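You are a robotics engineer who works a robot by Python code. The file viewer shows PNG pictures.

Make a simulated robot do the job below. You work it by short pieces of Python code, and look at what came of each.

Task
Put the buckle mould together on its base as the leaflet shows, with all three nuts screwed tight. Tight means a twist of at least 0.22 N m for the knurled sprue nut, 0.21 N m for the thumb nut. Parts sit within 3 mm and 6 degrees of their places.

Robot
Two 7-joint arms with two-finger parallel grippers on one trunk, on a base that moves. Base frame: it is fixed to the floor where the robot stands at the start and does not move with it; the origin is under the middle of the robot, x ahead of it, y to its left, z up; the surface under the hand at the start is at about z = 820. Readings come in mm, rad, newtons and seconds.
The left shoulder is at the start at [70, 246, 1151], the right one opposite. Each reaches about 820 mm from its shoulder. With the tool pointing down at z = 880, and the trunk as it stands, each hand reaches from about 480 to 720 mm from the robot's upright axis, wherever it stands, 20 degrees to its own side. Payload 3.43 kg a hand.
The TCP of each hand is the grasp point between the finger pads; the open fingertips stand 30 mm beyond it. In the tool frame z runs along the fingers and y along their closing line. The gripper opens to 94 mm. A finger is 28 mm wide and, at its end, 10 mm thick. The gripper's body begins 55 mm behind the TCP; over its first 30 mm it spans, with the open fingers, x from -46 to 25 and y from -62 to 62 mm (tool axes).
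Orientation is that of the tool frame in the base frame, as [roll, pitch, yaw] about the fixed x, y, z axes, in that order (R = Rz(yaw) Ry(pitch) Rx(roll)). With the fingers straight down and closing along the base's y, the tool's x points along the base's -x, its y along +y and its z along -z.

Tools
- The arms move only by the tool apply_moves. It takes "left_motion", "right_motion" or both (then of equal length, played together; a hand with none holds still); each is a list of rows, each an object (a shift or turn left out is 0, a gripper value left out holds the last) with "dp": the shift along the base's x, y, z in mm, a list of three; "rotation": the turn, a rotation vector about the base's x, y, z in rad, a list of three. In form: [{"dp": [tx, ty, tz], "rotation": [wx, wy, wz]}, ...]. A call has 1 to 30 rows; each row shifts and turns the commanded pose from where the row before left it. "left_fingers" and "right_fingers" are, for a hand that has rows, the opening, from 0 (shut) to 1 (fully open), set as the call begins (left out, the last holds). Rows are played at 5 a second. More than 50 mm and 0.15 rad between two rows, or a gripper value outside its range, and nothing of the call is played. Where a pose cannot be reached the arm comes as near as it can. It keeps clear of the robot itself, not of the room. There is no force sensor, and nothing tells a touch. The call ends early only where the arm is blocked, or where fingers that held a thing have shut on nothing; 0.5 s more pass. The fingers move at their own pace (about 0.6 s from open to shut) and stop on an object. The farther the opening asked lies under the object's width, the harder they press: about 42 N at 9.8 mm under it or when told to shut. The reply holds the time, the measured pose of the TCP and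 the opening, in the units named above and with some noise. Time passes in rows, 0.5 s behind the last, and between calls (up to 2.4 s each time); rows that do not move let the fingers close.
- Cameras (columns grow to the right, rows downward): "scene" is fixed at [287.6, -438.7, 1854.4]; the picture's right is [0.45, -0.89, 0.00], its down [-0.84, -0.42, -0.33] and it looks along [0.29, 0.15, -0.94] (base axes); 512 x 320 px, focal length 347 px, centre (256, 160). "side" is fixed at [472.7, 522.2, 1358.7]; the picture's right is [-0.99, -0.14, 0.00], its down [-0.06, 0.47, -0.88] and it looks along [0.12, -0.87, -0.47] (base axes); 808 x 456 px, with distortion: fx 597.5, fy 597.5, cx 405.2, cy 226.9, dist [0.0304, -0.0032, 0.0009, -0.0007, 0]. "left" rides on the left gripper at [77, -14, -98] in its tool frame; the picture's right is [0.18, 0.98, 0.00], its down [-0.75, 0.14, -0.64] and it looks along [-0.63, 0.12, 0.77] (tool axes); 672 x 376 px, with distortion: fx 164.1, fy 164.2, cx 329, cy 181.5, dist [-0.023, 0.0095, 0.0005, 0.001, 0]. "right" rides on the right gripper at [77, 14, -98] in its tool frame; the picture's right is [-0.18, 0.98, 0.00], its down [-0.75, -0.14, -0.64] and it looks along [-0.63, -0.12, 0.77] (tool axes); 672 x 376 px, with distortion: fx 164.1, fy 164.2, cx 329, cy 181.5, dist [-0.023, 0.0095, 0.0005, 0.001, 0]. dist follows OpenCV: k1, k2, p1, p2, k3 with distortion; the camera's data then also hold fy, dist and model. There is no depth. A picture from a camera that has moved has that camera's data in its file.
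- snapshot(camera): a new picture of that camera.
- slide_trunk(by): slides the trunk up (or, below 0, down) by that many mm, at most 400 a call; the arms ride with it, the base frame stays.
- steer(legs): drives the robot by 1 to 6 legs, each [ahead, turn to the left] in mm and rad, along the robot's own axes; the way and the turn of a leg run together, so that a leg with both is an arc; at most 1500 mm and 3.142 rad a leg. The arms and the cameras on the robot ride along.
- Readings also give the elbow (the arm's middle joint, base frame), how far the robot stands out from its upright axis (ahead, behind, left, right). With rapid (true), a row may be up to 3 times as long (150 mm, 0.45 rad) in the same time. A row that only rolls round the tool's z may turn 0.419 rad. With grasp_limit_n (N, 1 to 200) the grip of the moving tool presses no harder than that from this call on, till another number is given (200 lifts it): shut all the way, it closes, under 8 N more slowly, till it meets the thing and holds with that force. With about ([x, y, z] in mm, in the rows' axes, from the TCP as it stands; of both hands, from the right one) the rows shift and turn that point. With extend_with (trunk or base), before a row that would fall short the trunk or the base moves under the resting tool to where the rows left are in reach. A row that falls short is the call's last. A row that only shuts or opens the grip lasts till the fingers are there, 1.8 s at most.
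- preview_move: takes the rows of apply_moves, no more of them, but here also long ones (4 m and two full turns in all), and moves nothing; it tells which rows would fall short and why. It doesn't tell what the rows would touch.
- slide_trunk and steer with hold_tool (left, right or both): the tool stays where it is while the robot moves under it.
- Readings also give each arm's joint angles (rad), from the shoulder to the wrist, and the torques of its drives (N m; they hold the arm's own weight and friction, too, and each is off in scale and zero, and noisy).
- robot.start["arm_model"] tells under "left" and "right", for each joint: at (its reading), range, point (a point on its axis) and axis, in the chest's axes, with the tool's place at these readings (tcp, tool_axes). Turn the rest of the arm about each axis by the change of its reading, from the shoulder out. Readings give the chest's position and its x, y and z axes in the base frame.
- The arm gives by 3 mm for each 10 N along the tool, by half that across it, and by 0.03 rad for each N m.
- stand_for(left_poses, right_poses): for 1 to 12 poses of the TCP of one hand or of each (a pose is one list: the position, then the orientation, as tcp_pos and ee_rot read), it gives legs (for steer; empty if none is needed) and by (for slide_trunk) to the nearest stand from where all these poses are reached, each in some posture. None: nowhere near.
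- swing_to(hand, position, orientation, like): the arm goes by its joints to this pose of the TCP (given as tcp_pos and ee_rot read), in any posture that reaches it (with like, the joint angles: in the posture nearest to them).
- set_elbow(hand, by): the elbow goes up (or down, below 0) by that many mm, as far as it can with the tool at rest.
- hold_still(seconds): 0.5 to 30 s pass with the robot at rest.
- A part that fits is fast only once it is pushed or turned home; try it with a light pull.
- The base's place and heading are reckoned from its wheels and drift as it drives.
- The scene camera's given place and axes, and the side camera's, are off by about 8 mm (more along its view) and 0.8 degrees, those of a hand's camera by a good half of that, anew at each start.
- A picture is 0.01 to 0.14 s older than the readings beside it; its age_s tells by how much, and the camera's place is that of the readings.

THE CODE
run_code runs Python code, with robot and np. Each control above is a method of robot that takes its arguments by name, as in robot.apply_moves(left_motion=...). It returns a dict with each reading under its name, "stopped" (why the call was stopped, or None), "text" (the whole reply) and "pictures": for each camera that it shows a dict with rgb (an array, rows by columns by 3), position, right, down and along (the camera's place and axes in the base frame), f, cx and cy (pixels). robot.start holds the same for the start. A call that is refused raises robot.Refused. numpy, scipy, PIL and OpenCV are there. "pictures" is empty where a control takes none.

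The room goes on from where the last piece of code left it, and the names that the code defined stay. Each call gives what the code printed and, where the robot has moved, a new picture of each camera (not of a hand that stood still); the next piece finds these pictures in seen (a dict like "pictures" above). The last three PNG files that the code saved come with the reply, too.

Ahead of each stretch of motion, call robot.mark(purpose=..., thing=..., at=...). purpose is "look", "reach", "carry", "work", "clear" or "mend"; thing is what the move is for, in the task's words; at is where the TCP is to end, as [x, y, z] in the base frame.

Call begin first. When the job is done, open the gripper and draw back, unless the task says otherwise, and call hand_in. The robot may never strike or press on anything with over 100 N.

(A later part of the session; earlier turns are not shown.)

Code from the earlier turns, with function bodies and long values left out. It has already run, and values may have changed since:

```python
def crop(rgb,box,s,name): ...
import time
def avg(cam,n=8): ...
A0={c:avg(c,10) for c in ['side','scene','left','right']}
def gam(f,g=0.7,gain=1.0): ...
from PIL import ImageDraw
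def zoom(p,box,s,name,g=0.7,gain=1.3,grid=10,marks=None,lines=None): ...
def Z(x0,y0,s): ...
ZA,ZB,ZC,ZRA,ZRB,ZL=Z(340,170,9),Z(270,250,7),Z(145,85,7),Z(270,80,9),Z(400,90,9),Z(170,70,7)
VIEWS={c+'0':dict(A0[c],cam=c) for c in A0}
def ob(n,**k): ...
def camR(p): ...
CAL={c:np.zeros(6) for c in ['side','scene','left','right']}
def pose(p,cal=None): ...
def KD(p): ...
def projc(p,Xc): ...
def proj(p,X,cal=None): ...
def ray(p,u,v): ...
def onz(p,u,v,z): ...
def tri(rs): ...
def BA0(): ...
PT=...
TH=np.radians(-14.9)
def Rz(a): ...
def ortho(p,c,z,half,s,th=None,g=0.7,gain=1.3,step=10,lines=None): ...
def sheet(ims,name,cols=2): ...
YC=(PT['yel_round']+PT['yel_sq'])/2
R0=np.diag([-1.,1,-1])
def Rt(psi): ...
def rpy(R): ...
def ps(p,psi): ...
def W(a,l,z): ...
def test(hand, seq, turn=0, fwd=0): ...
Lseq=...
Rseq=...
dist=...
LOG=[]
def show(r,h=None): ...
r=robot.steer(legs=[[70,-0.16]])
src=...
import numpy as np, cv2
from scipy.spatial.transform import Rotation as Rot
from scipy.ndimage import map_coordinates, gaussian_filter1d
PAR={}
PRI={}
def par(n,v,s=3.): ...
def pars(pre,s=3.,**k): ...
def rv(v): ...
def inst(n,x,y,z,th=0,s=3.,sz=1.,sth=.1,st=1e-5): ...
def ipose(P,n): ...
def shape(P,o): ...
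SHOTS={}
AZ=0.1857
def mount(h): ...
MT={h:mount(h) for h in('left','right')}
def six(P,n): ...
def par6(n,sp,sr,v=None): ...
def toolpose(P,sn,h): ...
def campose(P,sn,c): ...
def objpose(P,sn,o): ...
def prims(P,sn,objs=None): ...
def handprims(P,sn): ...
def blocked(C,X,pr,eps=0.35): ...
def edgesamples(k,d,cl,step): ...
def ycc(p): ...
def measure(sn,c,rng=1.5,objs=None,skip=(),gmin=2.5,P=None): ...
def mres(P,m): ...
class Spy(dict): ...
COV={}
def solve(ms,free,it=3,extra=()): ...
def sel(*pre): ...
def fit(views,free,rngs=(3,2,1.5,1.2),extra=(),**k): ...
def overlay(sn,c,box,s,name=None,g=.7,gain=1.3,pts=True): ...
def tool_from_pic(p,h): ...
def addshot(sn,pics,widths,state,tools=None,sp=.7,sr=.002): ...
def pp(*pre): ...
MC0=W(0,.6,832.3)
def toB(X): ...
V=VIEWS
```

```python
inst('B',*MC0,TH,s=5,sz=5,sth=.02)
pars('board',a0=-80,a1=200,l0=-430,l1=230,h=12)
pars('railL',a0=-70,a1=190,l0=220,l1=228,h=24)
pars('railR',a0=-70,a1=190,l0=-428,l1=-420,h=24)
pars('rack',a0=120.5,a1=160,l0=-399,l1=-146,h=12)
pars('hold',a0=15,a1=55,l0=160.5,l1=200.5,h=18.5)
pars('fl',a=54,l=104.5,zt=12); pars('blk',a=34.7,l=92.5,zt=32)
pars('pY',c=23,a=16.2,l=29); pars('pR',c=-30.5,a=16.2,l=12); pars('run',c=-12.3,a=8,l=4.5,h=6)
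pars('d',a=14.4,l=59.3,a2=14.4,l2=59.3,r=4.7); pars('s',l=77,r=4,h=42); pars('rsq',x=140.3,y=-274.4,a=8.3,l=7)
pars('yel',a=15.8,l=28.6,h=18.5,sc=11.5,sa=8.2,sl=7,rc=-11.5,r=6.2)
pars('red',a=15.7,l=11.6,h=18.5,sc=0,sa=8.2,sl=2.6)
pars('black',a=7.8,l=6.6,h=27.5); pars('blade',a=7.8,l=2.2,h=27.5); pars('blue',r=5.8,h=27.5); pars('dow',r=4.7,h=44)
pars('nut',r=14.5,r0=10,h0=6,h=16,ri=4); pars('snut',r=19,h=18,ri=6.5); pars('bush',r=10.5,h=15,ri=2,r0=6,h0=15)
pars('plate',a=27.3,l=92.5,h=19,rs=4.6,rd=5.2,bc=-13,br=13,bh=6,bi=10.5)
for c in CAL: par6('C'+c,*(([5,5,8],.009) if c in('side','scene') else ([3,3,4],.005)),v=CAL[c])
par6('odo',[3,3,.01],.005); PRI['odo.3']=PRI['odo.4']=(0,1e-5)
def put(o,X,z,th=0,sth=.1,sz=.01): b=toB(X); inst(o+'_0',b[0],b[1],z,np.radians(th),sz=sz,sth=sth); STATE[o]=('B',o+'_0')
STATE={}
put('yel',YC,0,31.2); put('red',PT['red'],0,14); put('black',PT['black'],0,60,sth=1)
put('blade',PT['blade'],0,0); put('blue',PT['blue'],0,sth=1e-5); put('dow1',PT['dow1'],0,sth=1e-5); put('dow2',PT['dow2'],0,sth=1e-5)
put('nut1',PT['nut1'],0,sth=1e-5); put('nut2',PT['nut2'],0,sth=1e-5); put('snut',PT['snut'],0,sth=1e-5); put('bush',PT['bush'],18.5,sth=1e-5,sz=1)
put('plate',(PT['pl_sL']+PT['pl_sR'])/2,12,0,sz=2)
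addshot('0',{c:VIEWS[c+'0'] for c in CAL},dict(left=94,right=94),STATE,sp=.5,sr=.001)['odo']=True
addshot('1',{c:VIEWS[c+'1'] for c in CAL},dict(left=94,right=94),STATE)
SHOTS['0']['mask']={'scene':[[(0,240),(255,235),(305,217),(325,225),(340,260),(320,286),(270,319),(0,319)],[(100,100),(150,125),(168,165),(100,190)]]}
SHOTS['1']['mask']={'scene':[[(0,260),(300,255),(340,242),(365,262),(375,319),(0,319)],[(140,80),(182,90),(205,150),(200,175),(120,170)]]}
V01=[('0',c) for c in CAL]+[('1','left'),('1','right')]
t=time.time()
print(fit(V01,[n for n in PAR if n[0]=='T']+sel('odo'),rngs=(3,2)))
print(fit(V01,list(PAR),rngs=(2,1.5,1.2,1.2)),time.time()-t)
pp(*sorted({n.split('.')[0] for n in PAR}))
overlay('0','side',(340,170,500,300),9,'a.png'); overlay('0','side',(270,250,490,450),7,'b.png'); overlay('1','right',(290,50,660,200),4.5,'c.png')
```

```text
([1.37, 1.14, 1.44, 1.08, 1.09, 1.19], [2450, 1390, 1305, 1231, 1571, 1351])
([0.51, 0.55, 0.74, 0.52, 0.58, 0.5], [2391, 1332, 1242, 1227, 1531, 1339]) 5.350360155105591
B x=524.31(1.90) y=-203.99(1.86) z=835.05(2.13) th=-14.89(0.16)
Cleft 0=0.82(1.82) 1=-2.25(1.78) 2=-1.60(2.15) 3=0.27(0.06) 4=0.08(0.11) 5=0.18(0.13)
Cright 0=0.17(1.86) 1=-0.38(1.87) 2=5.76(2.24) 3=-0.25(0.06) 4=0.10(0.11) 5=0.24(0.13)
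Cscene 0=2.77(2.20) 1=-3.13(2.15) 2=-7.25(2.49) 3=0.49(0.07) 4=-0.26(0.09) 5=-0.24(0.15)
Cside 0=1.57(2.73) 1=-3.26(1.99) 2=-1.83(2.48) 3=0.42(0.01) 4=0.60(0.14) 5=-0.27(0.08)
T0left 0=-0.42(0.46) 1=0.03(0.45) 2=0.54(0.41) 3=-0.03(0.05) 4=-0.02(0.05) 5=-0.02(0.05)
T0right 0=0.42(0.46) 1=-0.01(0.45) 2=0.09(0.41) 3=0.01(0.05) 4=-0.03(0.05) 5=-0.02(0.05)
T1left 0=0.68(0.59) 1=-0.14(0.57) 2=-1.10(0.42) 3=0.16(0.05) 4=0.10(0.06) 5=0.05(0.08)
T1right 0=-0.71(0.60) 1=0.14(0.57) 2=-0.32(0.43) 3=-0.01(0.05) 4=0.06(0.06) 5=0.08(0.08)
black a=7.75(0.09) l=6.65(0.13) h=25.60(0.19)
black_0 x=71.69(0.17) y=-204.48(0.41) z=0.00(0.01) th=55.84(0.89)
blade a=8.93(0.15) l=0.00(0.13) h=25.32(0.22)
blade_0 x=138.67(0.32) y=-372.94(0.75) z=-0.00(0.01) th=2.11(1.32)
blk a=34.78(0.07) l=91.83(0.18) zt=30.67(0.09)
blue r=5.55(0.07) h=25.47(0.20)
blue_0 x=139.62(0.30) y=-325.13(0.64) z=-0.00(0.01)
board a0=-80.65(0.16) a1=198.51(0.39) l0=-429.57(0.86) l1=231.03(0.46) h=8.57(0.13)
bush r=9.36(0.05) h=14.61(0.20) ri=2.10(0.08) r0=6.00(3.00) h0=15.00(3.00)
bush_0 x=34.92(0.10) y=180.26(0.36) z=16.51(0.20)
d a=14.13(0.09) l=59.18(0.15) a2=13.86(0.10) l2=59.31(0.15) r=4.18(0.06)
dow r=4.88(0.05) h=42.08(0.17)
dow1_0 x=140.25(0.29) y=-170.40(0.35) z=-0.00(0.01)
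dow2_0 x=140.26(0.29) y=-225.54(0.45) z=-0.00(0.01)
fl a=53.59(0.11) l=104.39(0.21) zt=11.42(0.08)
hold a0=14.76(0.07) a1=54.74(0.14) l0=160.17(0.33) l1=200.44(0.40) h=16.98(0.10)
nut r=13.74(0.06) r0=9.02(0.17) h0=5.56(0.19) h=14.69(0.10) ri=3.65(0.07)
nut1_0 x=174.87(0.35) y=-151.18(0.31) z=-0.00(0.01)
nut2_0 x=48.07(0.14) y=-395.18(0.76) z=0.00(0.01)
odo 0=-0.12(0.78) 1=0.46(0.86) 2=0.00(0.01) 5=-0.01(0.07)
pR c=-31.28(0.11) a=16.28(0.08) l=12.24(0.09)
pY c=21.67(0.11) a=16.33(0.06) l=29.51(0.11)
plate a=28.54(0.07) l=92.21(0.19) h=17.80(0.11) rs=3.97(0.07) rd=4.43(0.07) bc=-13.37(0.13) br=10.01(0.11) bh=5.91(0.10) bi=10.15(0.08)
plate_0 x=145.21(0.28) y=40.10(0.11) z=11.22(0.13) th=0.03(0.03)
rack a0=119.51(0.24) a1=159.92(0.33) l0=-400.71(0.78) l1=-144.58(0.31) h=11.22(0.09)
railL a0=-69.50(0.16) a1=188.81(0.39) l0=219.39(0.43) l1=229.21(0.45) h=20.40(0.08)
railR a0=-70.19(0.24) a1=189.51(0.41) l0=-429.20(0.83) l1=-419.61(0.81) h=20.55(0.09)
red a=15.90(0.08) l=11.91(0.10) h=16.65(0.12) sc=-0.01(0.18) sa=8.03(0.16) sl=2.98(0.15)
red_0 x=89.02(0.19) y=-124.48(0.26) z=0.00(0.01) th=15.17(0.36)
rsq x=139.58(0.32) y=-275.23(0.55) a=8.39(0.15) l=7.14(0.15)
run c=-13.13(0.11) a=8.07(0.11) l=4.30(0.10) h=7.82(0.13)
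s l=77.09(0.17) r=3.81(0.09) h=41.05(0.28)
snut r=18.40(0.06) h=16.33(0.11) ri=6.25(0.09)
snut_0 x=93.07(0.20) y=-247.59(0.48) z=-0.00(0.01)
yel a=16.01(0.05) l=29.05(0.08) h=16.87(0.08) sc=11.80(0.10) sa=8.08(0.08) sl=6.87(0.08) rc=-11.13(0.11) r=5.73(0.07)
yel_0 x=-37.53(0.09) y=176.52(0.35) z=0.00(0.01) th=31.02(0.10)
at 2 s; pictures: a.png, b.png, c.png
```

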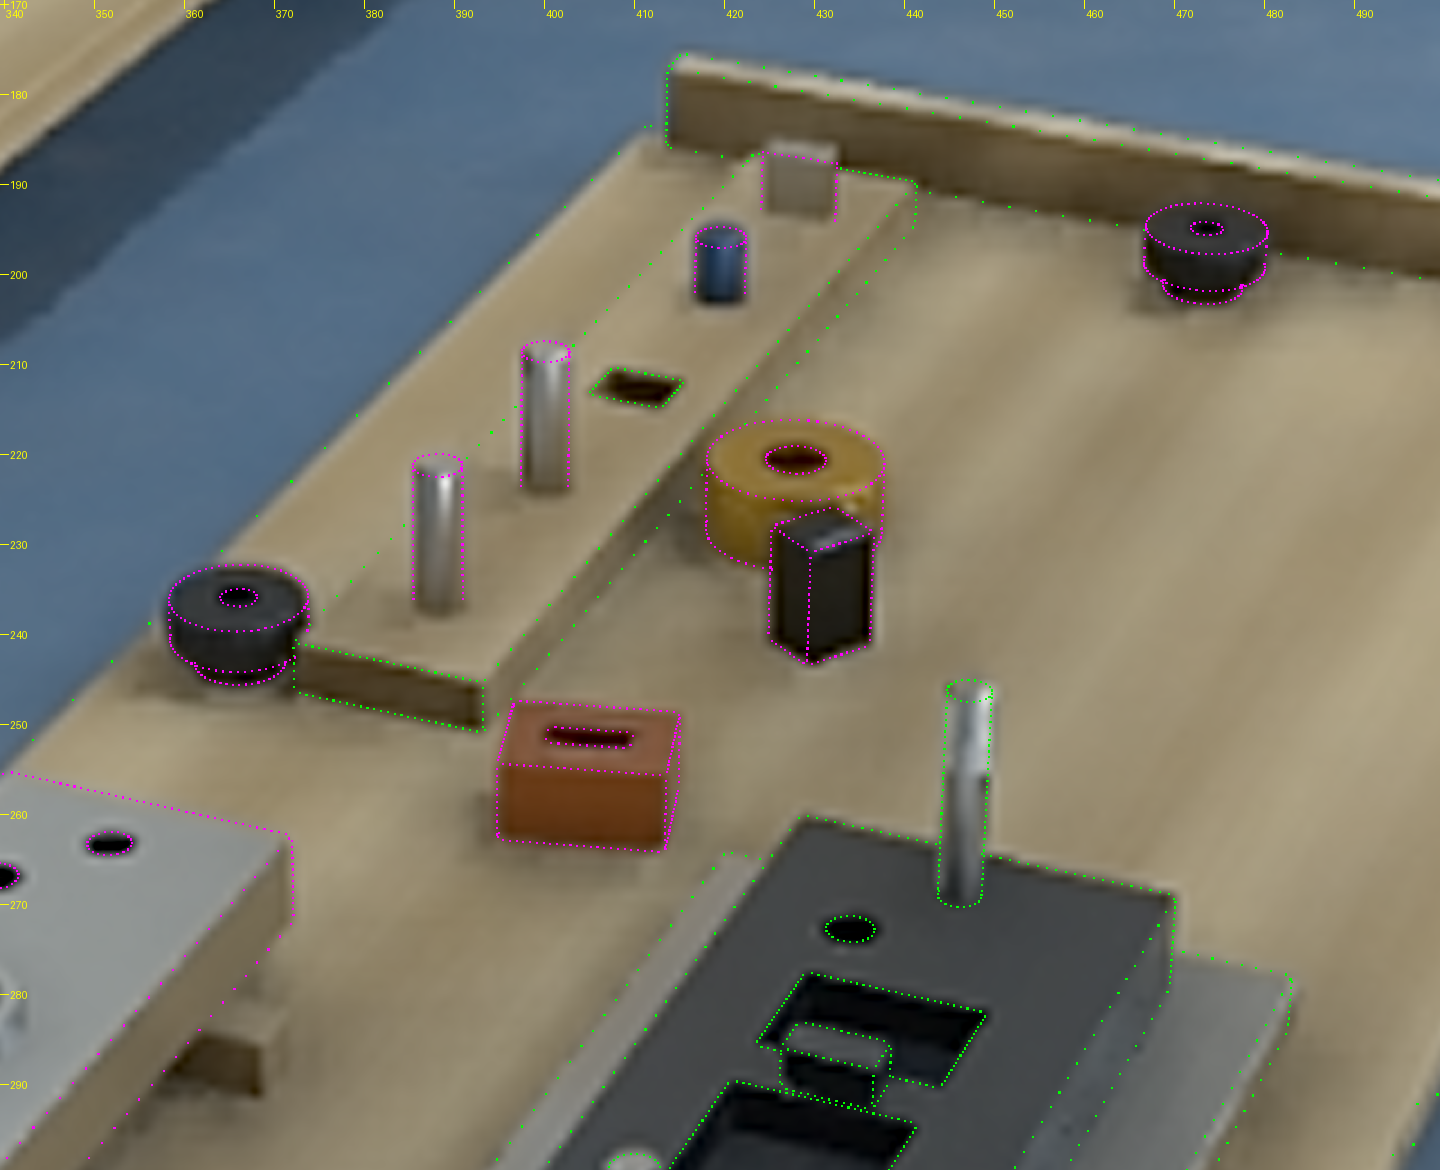

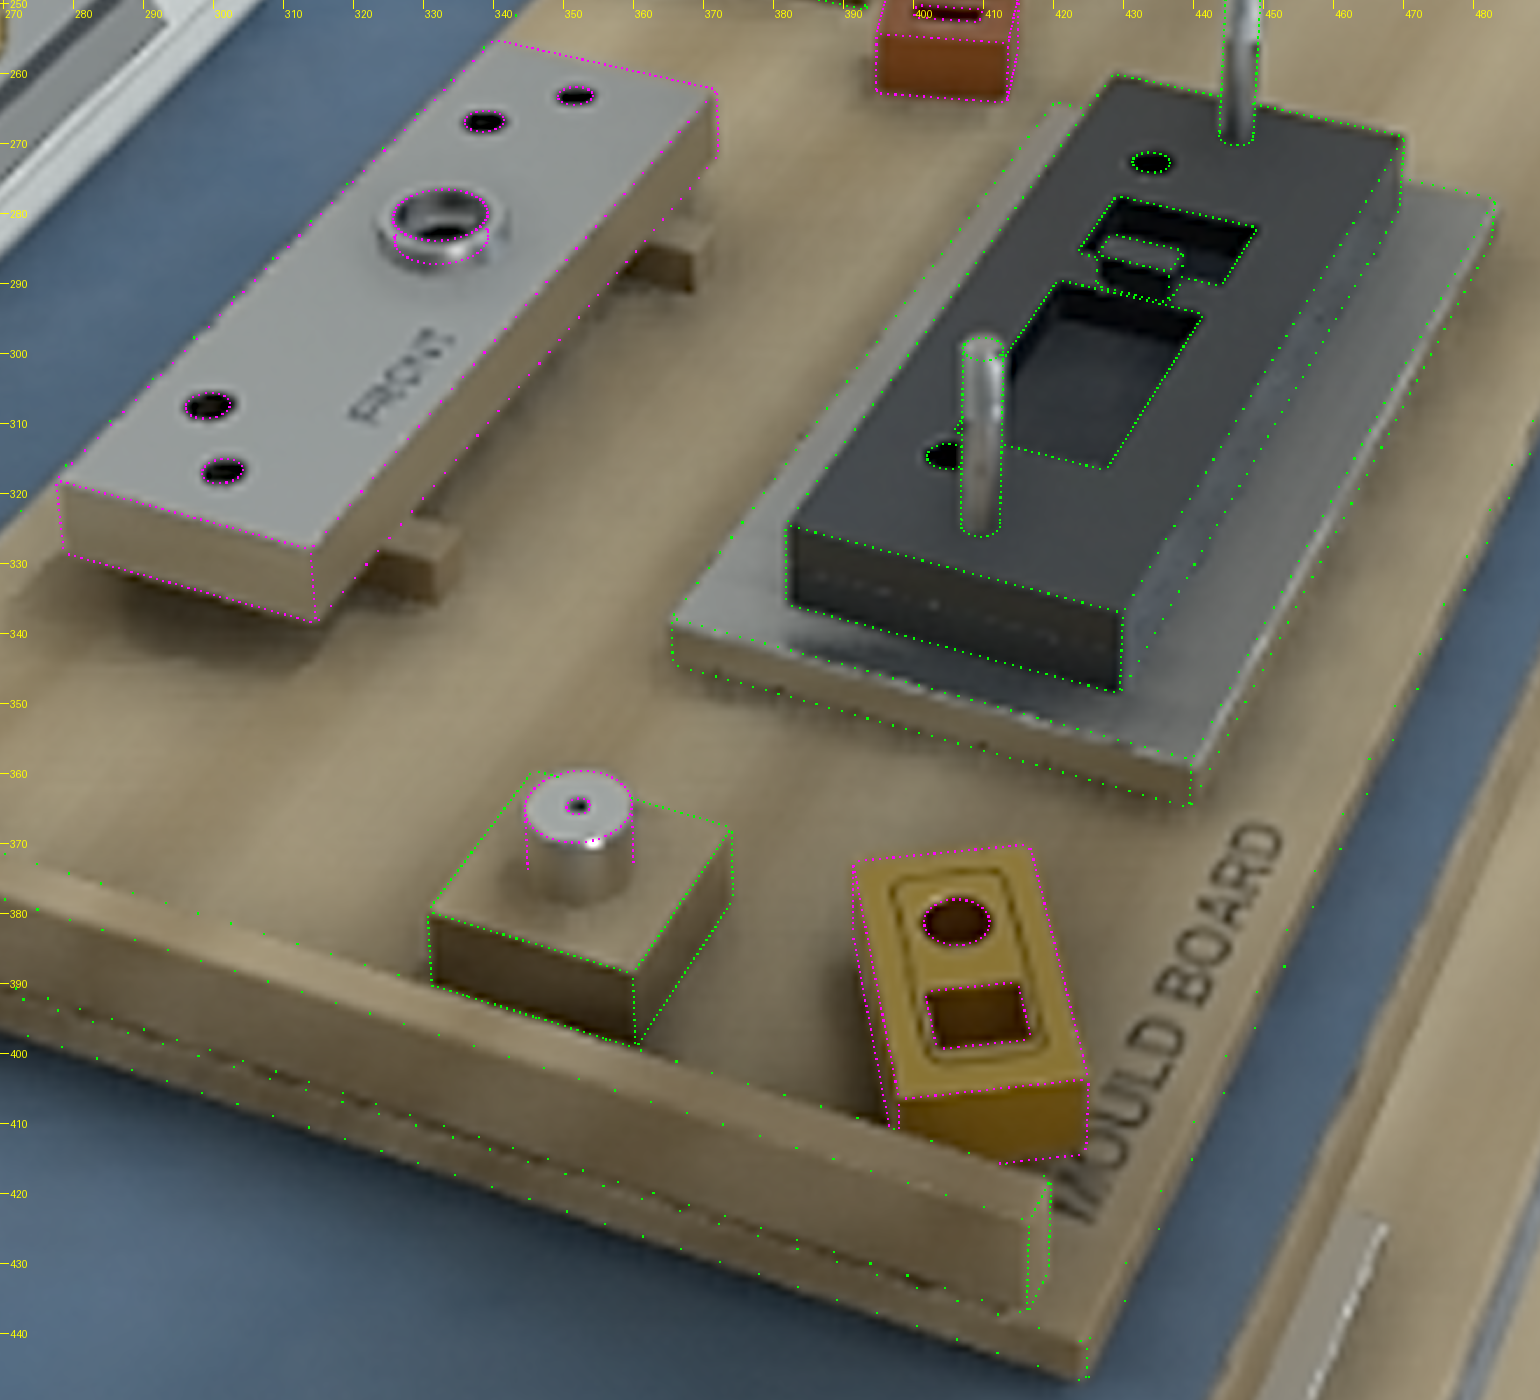

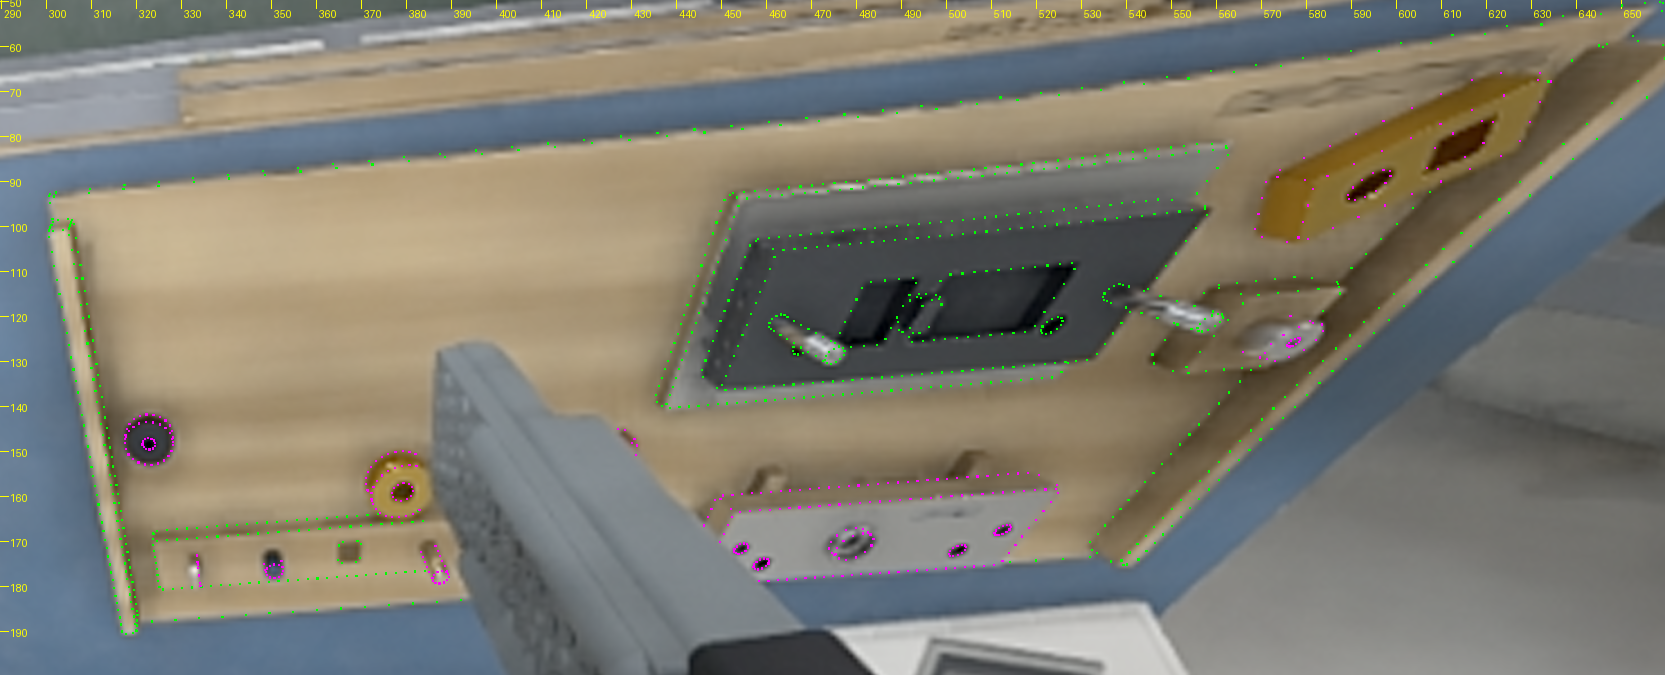

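```python
PAR['blade.l']=2.5; PRI['blade.l']=(2.5,.1); PAR['blade_0.y']=-375.2; PAR['blade_0.x']=139.8; PAR['blade.a']=7.8; PRI['blade.a']=(7.8,.1); PAR['plate.br']=13; PRI['plate.br']=(13,.1)
def psi_of(R): M=R@R0; return np.arctan2(M[1,0]-M[0,1],M[0,0]+M[1,1])
CUR={}
def setcur(h,sn):
    R,t=toolpose(PAR,sn,h); a=psi_of(R)
    if h in CUR: a+=2*np.pi*np.round((CUR[h][3]-a)/(2*np.pi))
    tilt=Rot.from_matrix(R@Rt(a).T).as_rotvec(); CUR[h]=np.r_[t,a,tilt[:2]]
def Rof(q): return rv([q[4],q[5],0])@Rt(q[3])
def plan(h,wps,T=0.4,w=0.68):
    # wps: (pos, psi or None, speed[, tilt]); smooth rows at 5 Hz
    q=CUR[h].copy(); ts=[0]; qs=[q]
    for wp in wps:
        p,a,v=wp[:3]; n=np.r_[np.array(p,float),q[3] if a is None else a,(q[4:] if a is None else [0,0]) if len(wp)<4 else wp[3]]
        ts.append(ts[-1]+max(np.linalg.norm(n[:3]-q[:3])/v,abs(n[3]-q[3])/w,1e-3)); qs.append(n); q=n
    n=int(np.ceil((ts[-1]+T)/.2-1e-6)); ts=np.array(ts)*(n*.2-T)/ts[-1]; qs=np.array(qs)
    out=[np.array([np.interp(k*.2-np.linspace(0,T,21),ts,qs[:,j]).mean() for j in range(6)]) for k in range(n+1)]
    out[0]=qs[0]; out[-1]=qs[-1]; return np.array(out)
def rows_of(Q): return [{'dp':[float(x) for x in b[:3]-a[:3]],'rotation':[float(x) for x in Rot.from_matrix(Rof(b)@Rof(a).T).as_rotvec()]} for a,b in zip(Q[:-1],Q[1:])]
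def play(plans,width=None,dry=False,**kw):
    global LAST
    n=max(len(Q) for Q in plans.values())-1; args={}
    for h,Q in plans.items():
        r=rows_of(Q); args[h+'_motion']=r+[{'dp':[0,0,0]}]*(n-len(r))
    pv=robot.preview_move(**args)['text']
    if dry or 'every row is in reach' not in pv: print(n,'rows;',pv); return None
    for h,wd in (width or {}).items(): args[h+'_fingers']=float(np.clip(wd/94.,0,1))
    r=robot.apply_moves(**args,**kw); LAST=r
    for h,Q in plans.items(): CUR[h]=Q[-1].copy()
    show(r,list(plans)[0] if len(plans)==1 else None)
    if r['stopped']: print(r['text'])
    return r
def go(h,wps,width=None,T=.4,**kw): return play({h:plan(h,wps,T)},None if width is None else {h:width},**kw)
def Bw(a,l,z): R,t=ipose(PAR,'B'); return t+R@np.array([a,l,z],float)
def toB(X): R,t=ipose(PAR,'B'); return (np.array(X)-t)@R
def where(o): n=STATE[o][1]; return np.array([PAR[n+'.x'],PAR[n+'.y'],PAR[n+'.z']]),PAR[n+'.th']
NS=[1]
def shot(hands,n=6,fixed=('side',),sp=.7):
    NS[0]+=1; sn=str(NS[0]); pics={c:dict(avg(c,n if c in MT else 3),cam=c) for c in list(hands)+list(fixed)}
    for p in pics.values(): p.pop('r')
    tools={h:(Rot.from_euler('xyz',LAST[h+'_ee_rot']).as_matrix(),np.array(LAST[h+'_tcp_pos'])) for h in MT if h not in hands}
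    S=addshot(sn,pics,{h:LAST[h+'_width'] for h in MT},STATE,tools,sp=sp); S['read']=LOG[-1]; S['cmd']={h:CUR[h].copy() for h in CUR}
    return sn
setcur('left','1'); setcur('right','1'); print(CUR)
b,th=where('yel'); pY=Bw(b[0],b[1],17+30+22); aY=PAR['B.th']+th+np.pi/2
b,th=where('red'); pR=Bw(b[0],b[1],17+30+35); aR=PAR['B.th']+th+np.pi/2
robot.mark(purpose='reach',thing='yellow insert (left hand) and red insert (right hand)',at=list(Bw(*where('yel')[0][:2],40)))
play({'left':plan('left',[(pY+[0,0,50],aY,150),(pY,aY,100)]),'right':plan('right',[(pR+[0,0,50],aR,170),(pR,aR,100)])},dict(left=54,right=54))
sn=shot(['left','right'],fixed=('side','scene'))
for h in MT: print(h,SHOTS[sn]['tool'][h][1],rpy(SHOTS[sn]['tool'][h][0])*1000,CUR[h],tool_from_pic(LAST['pictures'][h],h)[1])
```

```text
{'left': array([ 474.48, -134.88, 1105.59,   -0.16,   -0.  ,    0.  ]), 'right': array([ 348.44, -539.92, 1132.71,   -0.16,    0.  ,    0.  ])}
t=6.1 stopped=None
 left [532.6, -24.7, 902.0] [3.139, 0.003, -1.29] w=54.3
   q=[1.969, 0.372, 0.969, 1.796, 1.524, 1.267, -0.248] tq=[14.78, 0.25, 6.87, -2.23, 0.09, -0.06, 0.12] el=[454.0, 264.4, 1241.1]
 right [582.3, -346.4, 917.0] [3.141, 0.006, -1.568] w=53.9
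   q=[2.313, -0.042, -0.058, 1.539, 0.346, -0.906, -1.581] tq=[18.62, -0.19, -0.2, -4.06, 0.05, -0.01, 0.12] el=[332.2, -288.6, 1325.2]  chest [71.0, -6.0, 1150.2]
Traceback (most recent call last):
  File "code15", line 50, in <module>
    for h in MT: print(h,SHOTS[sn]['tool'][h][1],rpy(SHOTS[sn]['tool'][h][0])*1000,CUR[h],tool_from_pic(LAST['pictures'][h],h)[1])
                                                                                                        ~~~~~~~~~~~~~~~~^^^
KeyError: 'left'
at 6 s; pictures: scene, right, left, side
```

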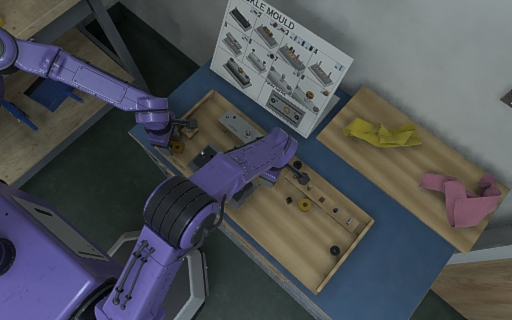

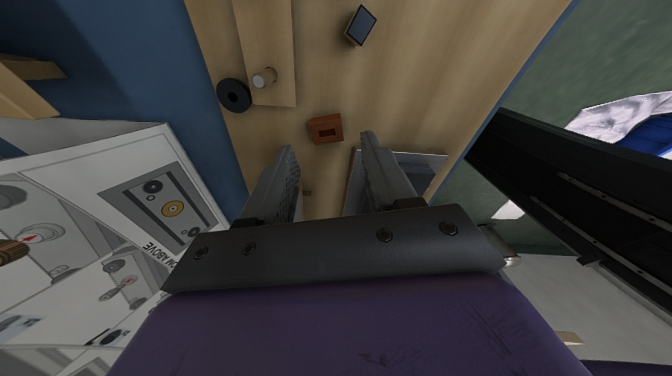

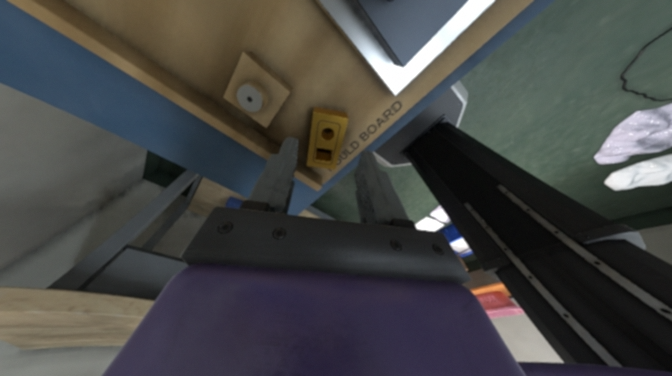

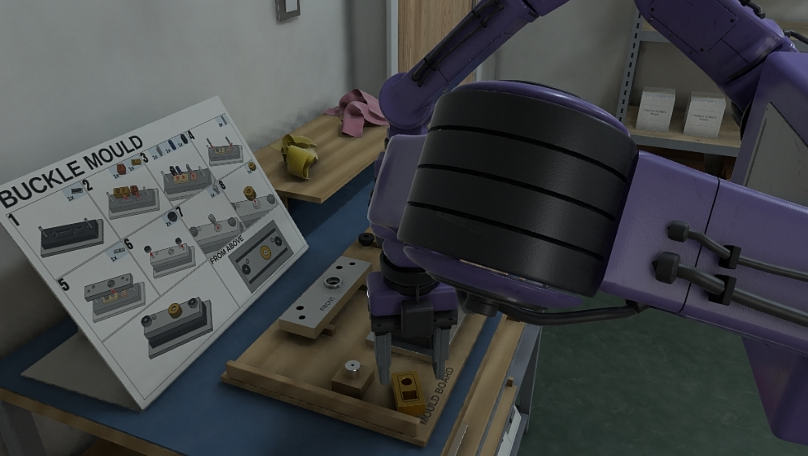

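```python
for h in MT: print(h,SHOTS[sn]['tool'][h][1],rpy(SHOTS[sn]['tool'][h][0])*1000,CUR[h],tool_from_pic(seen[h],h)[1])
V2=[('2','left'),('2','right')]
for h in MT:
    for i in range(3): PRI['T2%s.%d'%(h,i)]=(0,5)
print(fit(V2,sel('T2left','T2right'),rngs=(6,5,4,3,2)))
pp('T2left','T2right')
for h in MT:
    for i in range(3): PRI['T2%s.%d'%(h,i)]=(0,.7)
print(fit(V01+V2,list(PAR),rngs=(2,2,1.5,1.2,1.2)))
pp(*sorted({n.split('.')[0] for n in PAR}))
overlay('2','left',(200,20,430,220),7,'a.png'); overlay('2','right',(200,0,450,220),6,'b.png'); overlay('2','side',(350,290,480,420),10,'c.png')
```

```text
left [533.2  -23.93 902.72] [ 3140.23     1.26 -1290.58] [533.41 -23.75 904.05   1.85   0.     0.  ] [533.2  -23.93 902.72]
right [ 581.07 -346.26  916.09] [-3140.73     3.65 -1569.34] [ 578.34 -347.17  917.05    1.58    0.      0.  ] [ 581.07 -346.26  916.09]
([0.7, 1.19], [671, 619])
T2left 0=-3.92(0.04) 1=3.51(0.05) 2=0.14(0.06) 3=-0.01(0.05) 4=0.05(0.04) 5=0.16(0.02)
T2right 0=-2.77(0.06) 1=4.19(0.07) 2=0.12(0.05) 3=-0.01(0.05) 4=0.27(0.04) 5=0.09(0.02)
([0.52, 0.55, 0.8, 0.56, 0.6, 0.54, 0.52, 0.64], [2393, 1360, 1197, 1161, 1503, 1289, 630, 574])
B x=527.34(0.45) y=-204.87(0.47) z=834.05(2.02) th=-14.90(0.11)
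Cleft 0=-0.12(0.50) 1=-0.59(1.33) 2=0.71(1.57) 3=0.26(0.05) 4=0.14(0.08) 5=0.16(0.09)
Cright 0=0.29(0.67) 1=1.77(1.39) 2=8.29(1.62) 3=-0.24(0.06) 4=0.16(0.08) 5=0.26(0.09)
Cscene 0=4.31(1.40) 1=-4.91(1.50) 2=-6.33(2.14) 3=0.49(0.07) 4=-0.23(0.07) 5=-0.23(0.10)
Cside 0=-1.50(1.38) 1=-3.11(1.79) 2=-0.79(1.42) 3=0.42(0.01) 4=0.61(0.10) 5=-0.26(0.05)
T0left 0=-0.43(0.45) 1=-0.03(0.44) 2=0.54(0.37) 3=-0.05(0.05) 4=-0.03(0.05) 5=-0.03(0.05)
T0right 0=0.43(0.45) 1=0.03(0.44) 2=-0.03(0.37) 3=-0.05(0.05) 4=-0.04(0.05) 5=-0.01(0.05)
T1left 0=0.83(0.58) 1=-0.27(0.56) 2=-1.15(0.37) 3=0.12(0.05) 4=0.11(0.06) 5=-0.02(0.06)
T1right 0=-0.89(0.57) 1=0.09(0.55) 2=-0.38(0.38) 3=-0.07(0.05) 4=0.07(0.06) 5=0.05(0.06)
T2left 0=-0.16(0.62) 1=-0.07(0.63) 2=0.05(0.42) 3=-0.09(0.07) 4=0.11(0.06) 5=0.14(0.06)
T2right 0=0.04(0.60) 1=0.29(0.61) 2=0.30(0.43) 3=-0.05(0.07) 4=0.33(0.06) 5=-0.02(0.06)
black a=7.87(0.04) l=6.73(0.03) h=25.89(0.16)
black_0 x=71.63(0.12) y=-204.40(0.28) z=0.00(0.01) th=59.26(0.24)
blade a=7.93(0.08) l=2.54(0.08) h=25.53(0.22)
blade_0 x=139.75(0.26) y=-375.85(0.52) z=-0.00(0.01) th=-1.84(1.15)
blk a=34.78(0.05) l=91.79(0.13) zt=30.81(0.07)
blue r=5.55(0.07) h=25.54(0.19)
blue_0 x=139.69(0.23) y=-325.28(0.45) z=-0.00(0.01)
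board a0=-80.55(0.11) a1=198.64(0.28) l0=-429.64(0.62) l1=231.11(0.32) h=8.69(0.12)
bush r=9.33(0.03) h=12.95(0.95) ri=1.76(0.05) r0=6.00(3.00) h0=15.00(3.00)
bush_0 x=34.97(0.07) y=180.41(0.25) z=18.27(0.95)
d a=14.14(0.09) l=59.23(0.12) a2=13.90(0.11) l2=59.35(0.13) r=4.18(0.06)
dow r=4.89(0.03) h=41.68(0.15)
dow1_0 x=140.07(0.20) y=-170.17(0.23) z=-0.00(0.01)
dow2_0 x=140.37(0.21) y=-225.70(0.32) z=0.00(0.01)
fl a=53.67(0.08) l=104.57(0.14) zt=11.45(0.07)
hold a0=14.76(0.05) a1=54.77(0.09) l0=160.39(0.22) l1=200.60(0.27) h=17.07(0.08)
nut r=13.98(0.03) r0=8.98(0.16) h0=6.12(0.16) h=14.65(0.09) ri=3.92(0.05)
nut1_0 x=175.22(0.25) y=-151.27(0.21) z=-0.00(0.01)
nut2_0 x=48.04(0.11) y=-395.34(0.53) z=0.00(0.01)
odo 0=-0.11(0.68) 1=0.21(0.73) 2=0.00(0.01) 5=-0.05(0.06)
pR c=-31.26(0.10) a=16.29(0.07) l=12.24(0.09)
pY c=21.79(0.10) a=16.33(0.05) l=29.43(0.10)
plate a=28.55(0.05) l=92.25(0.14) h=17.80(0.11) rs=4.01(0.07) rd=4.42(0.07) bc=-13.14(0.13) br=12.94(0.08) bh=5.88(0.10) bi=10.12(0.09)
plate_0 x=145.30(0.20) y=40.17(0.09) z=11.28(0.13) th=0.04(0.03)
rack a0=119.79(0.17) a1=160.09(0.23) l0=-401.04(0.55) l1=-145.12(0.20) h=11.06(0.08)
railL a0=-69.44(0.12) a1=188.98(0.29) l0=219.53(0.30) l1=229.33(0.31) h=20.42(0.07)
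railR a0=-70.21(0.22) a1=189.63(0.32) l0=-429.40(0.57) l1=-419.81(0.56) h=20.59(0.09)
red a=15.89(0.05) l=11.82(0.05) h=17.06(0.09) sc=-0.16(0.08) sa=8.34(0.11) sl=3.34(0.06)
red_0 x=88.91(0.13) y=-124.11(0.17) z=0.00(0.01) th=14.75(0.17)
rsq x=139.84(0.25) y=-275.44(0.39) a=8.41(0.15) l=7.15(0.14)
run c=-13.18(0.11) a=8.06(0.11) l=4.22(0.10) h=7.76(0.12)
s l=77.10(0.13) r=3.85(0.09) h=40.75(0.28)
snut r=18.38(0.06) h=16.41(0.11) ri=6.26(0.08)
snut_0 x=93.13(0.15) y=-247.68(0.34) z=0.00(0.01)
yel a=16.06(0.03) l=29.04(0.06) h=16.90(0.07) sc=12.04(0.07) sa=7.96(0.07) sl=6.64(0.06) rc=-10.91(0.07) r=5.78(0.04)
yel_0 x=-37.46(0.07) y=176.60(0.24) z=0.00(0.01) th=31.04(0.07)
at 6 s; pictures: a.png, b.png, c.png
```

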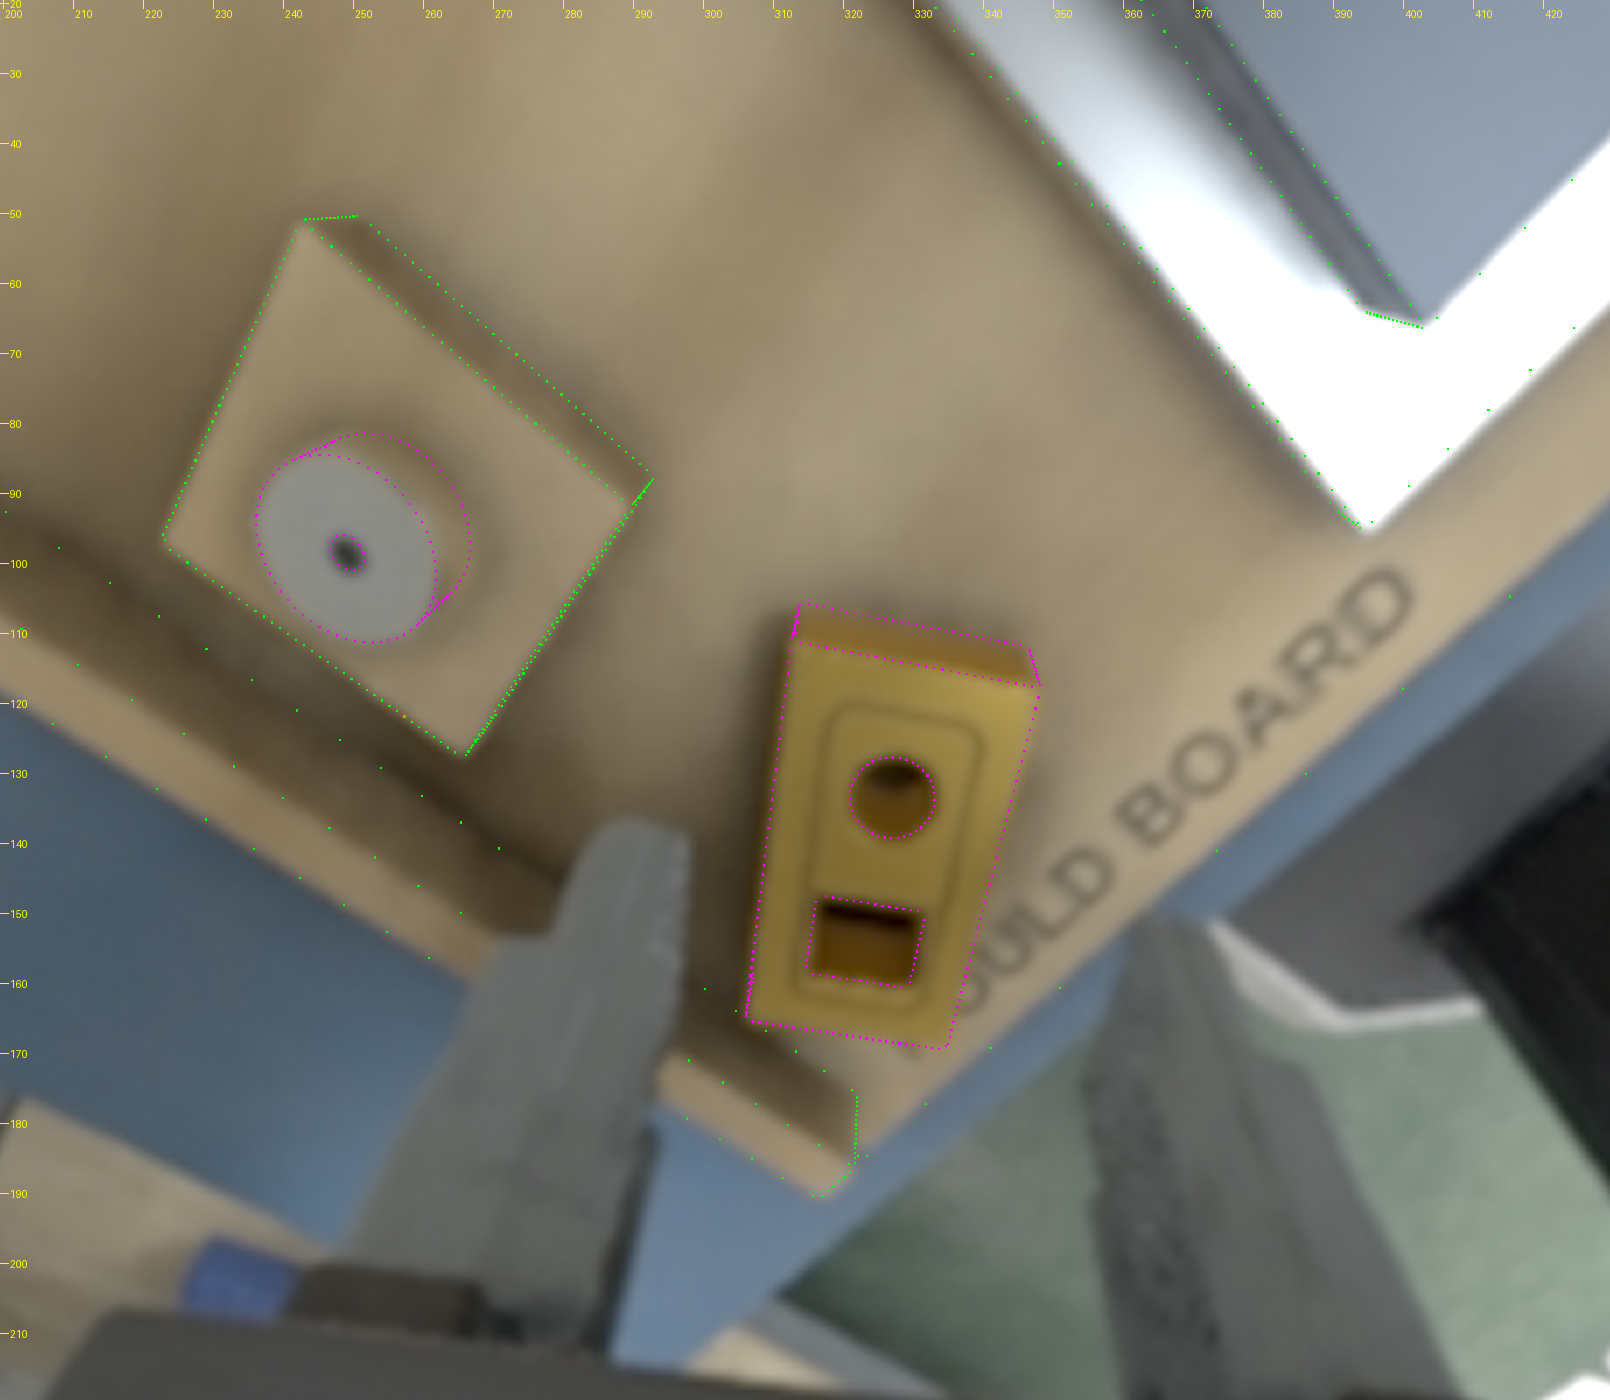

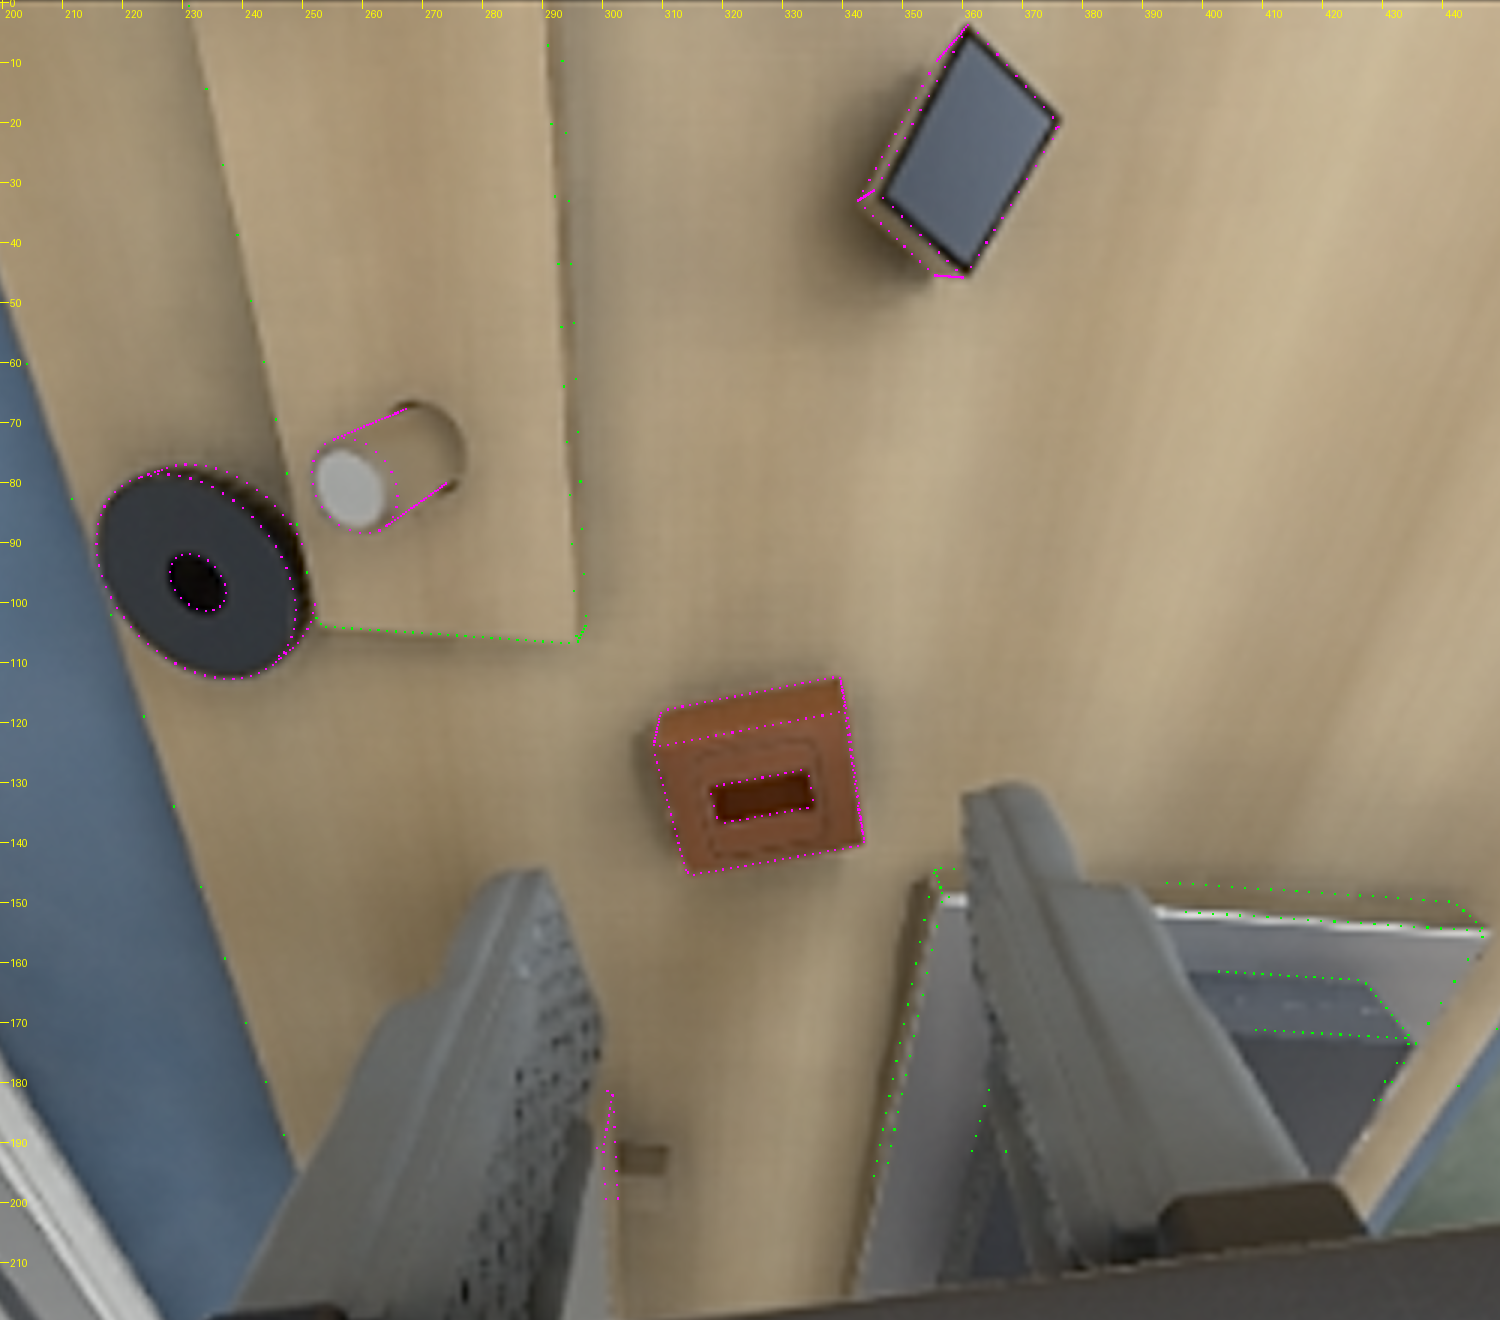

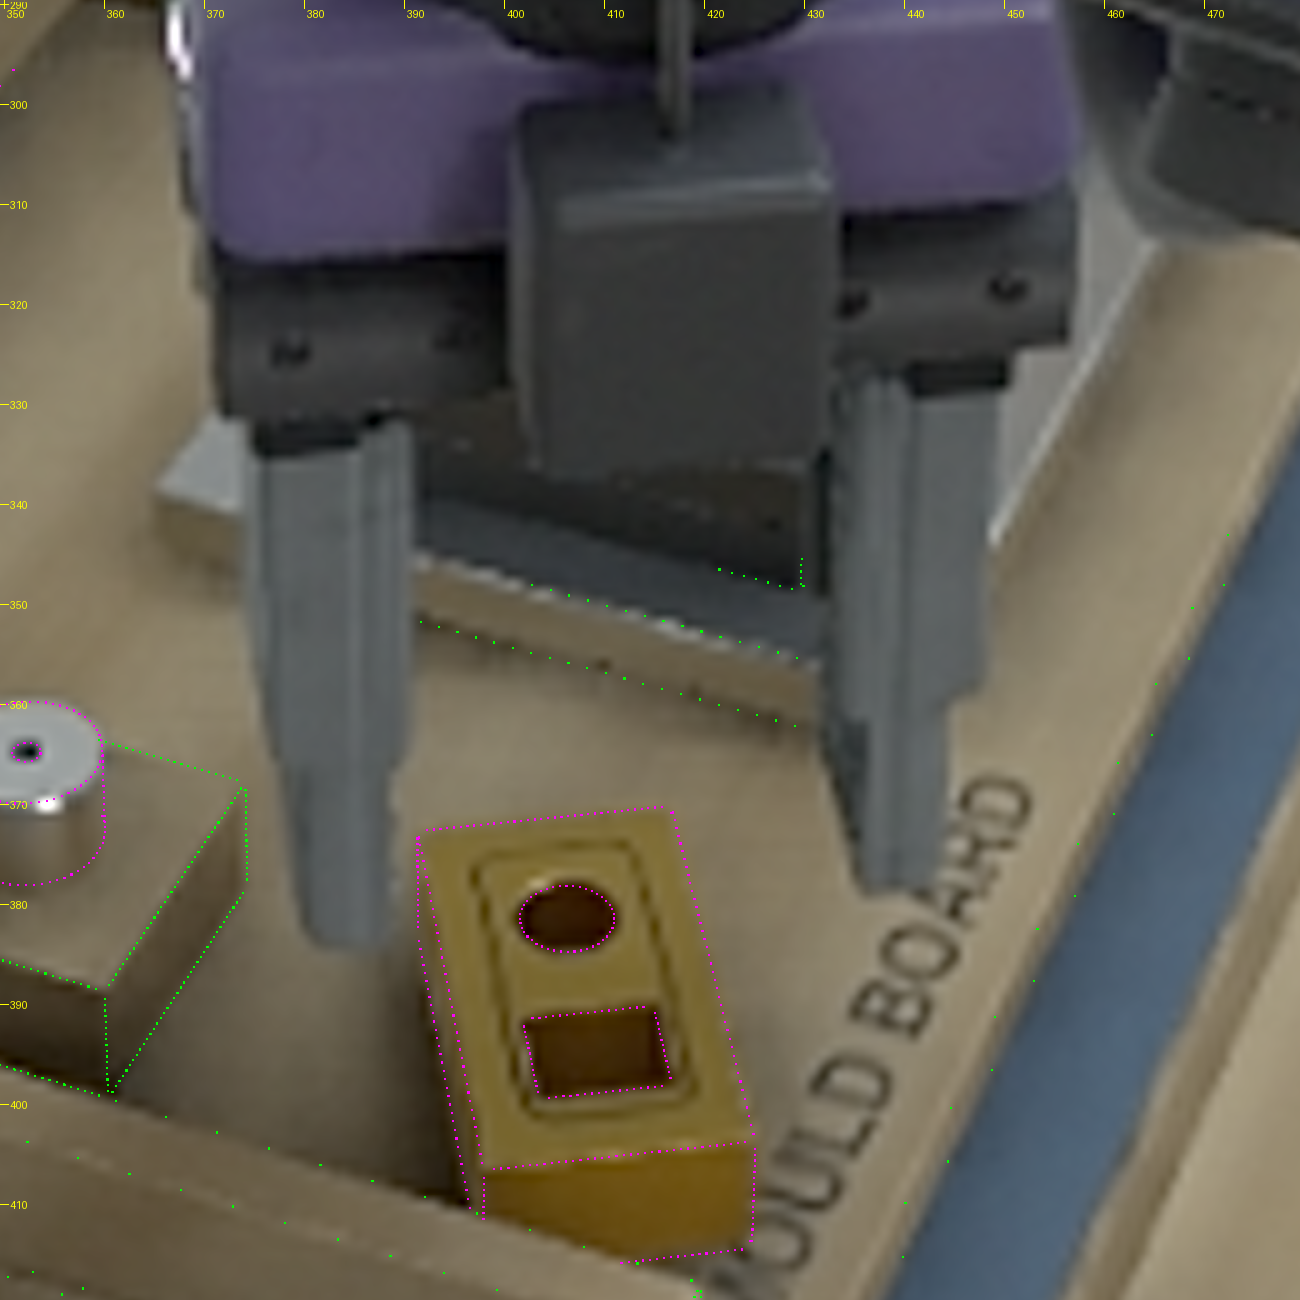

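```python
def fingerlines(sn,c,h):
    R,t=toolpose(PAR,sn,h); w=SHOTS[sn]['tool'][h][2]/2; Rc,tc=campose(PAR,sn,c); p=SHOTS[sn]['pics'][c]; L=[]
    f=lambda X:list(projc(p,(t+np.array(X,float)@R.T-tc)@Rc))
    for s in(1,-1):
        cs=[(14,s*w),(14,s*(w+10)),(-14,s*(w+10)),(-14,s*w)]
        L.append((f([(*a,30) for a in cs+cs[:1]]),(255,0,0)))
        for a in cs: L.append((f([(*a,30),(*a,10)]),(255,0,0)))
    return L
def fz(sn,c,h,box,s): return zoom(SHOTS[sn]['pics'][c],box,s,None,lines=fingerlines(sn,c,h))
def fsheet():
    sheet([fz('2','side','left',(370,350,450,395),10),fz('0','side','left',(480,200,560,245),10),fz('1','side','left',(430,165,510,210),10),fz('2','left','left',(275,125,380,185),7.5),fz('2','right','right',(275,120,380,180),7.5)],'a.png',2)
    sheet([fz('1','left','left',(240,120,410,190),9),fz('1','right','right',(245,115,415,185),9)],'b.png',1)
fsheet()
sheet([zoom(SHOTS['1']['pics'][h],(180,210,470,270),5.5,None) for h in MT],'c.png',1)
```

```text
at 6 s; pictures: a.png, b.png, c.png
```

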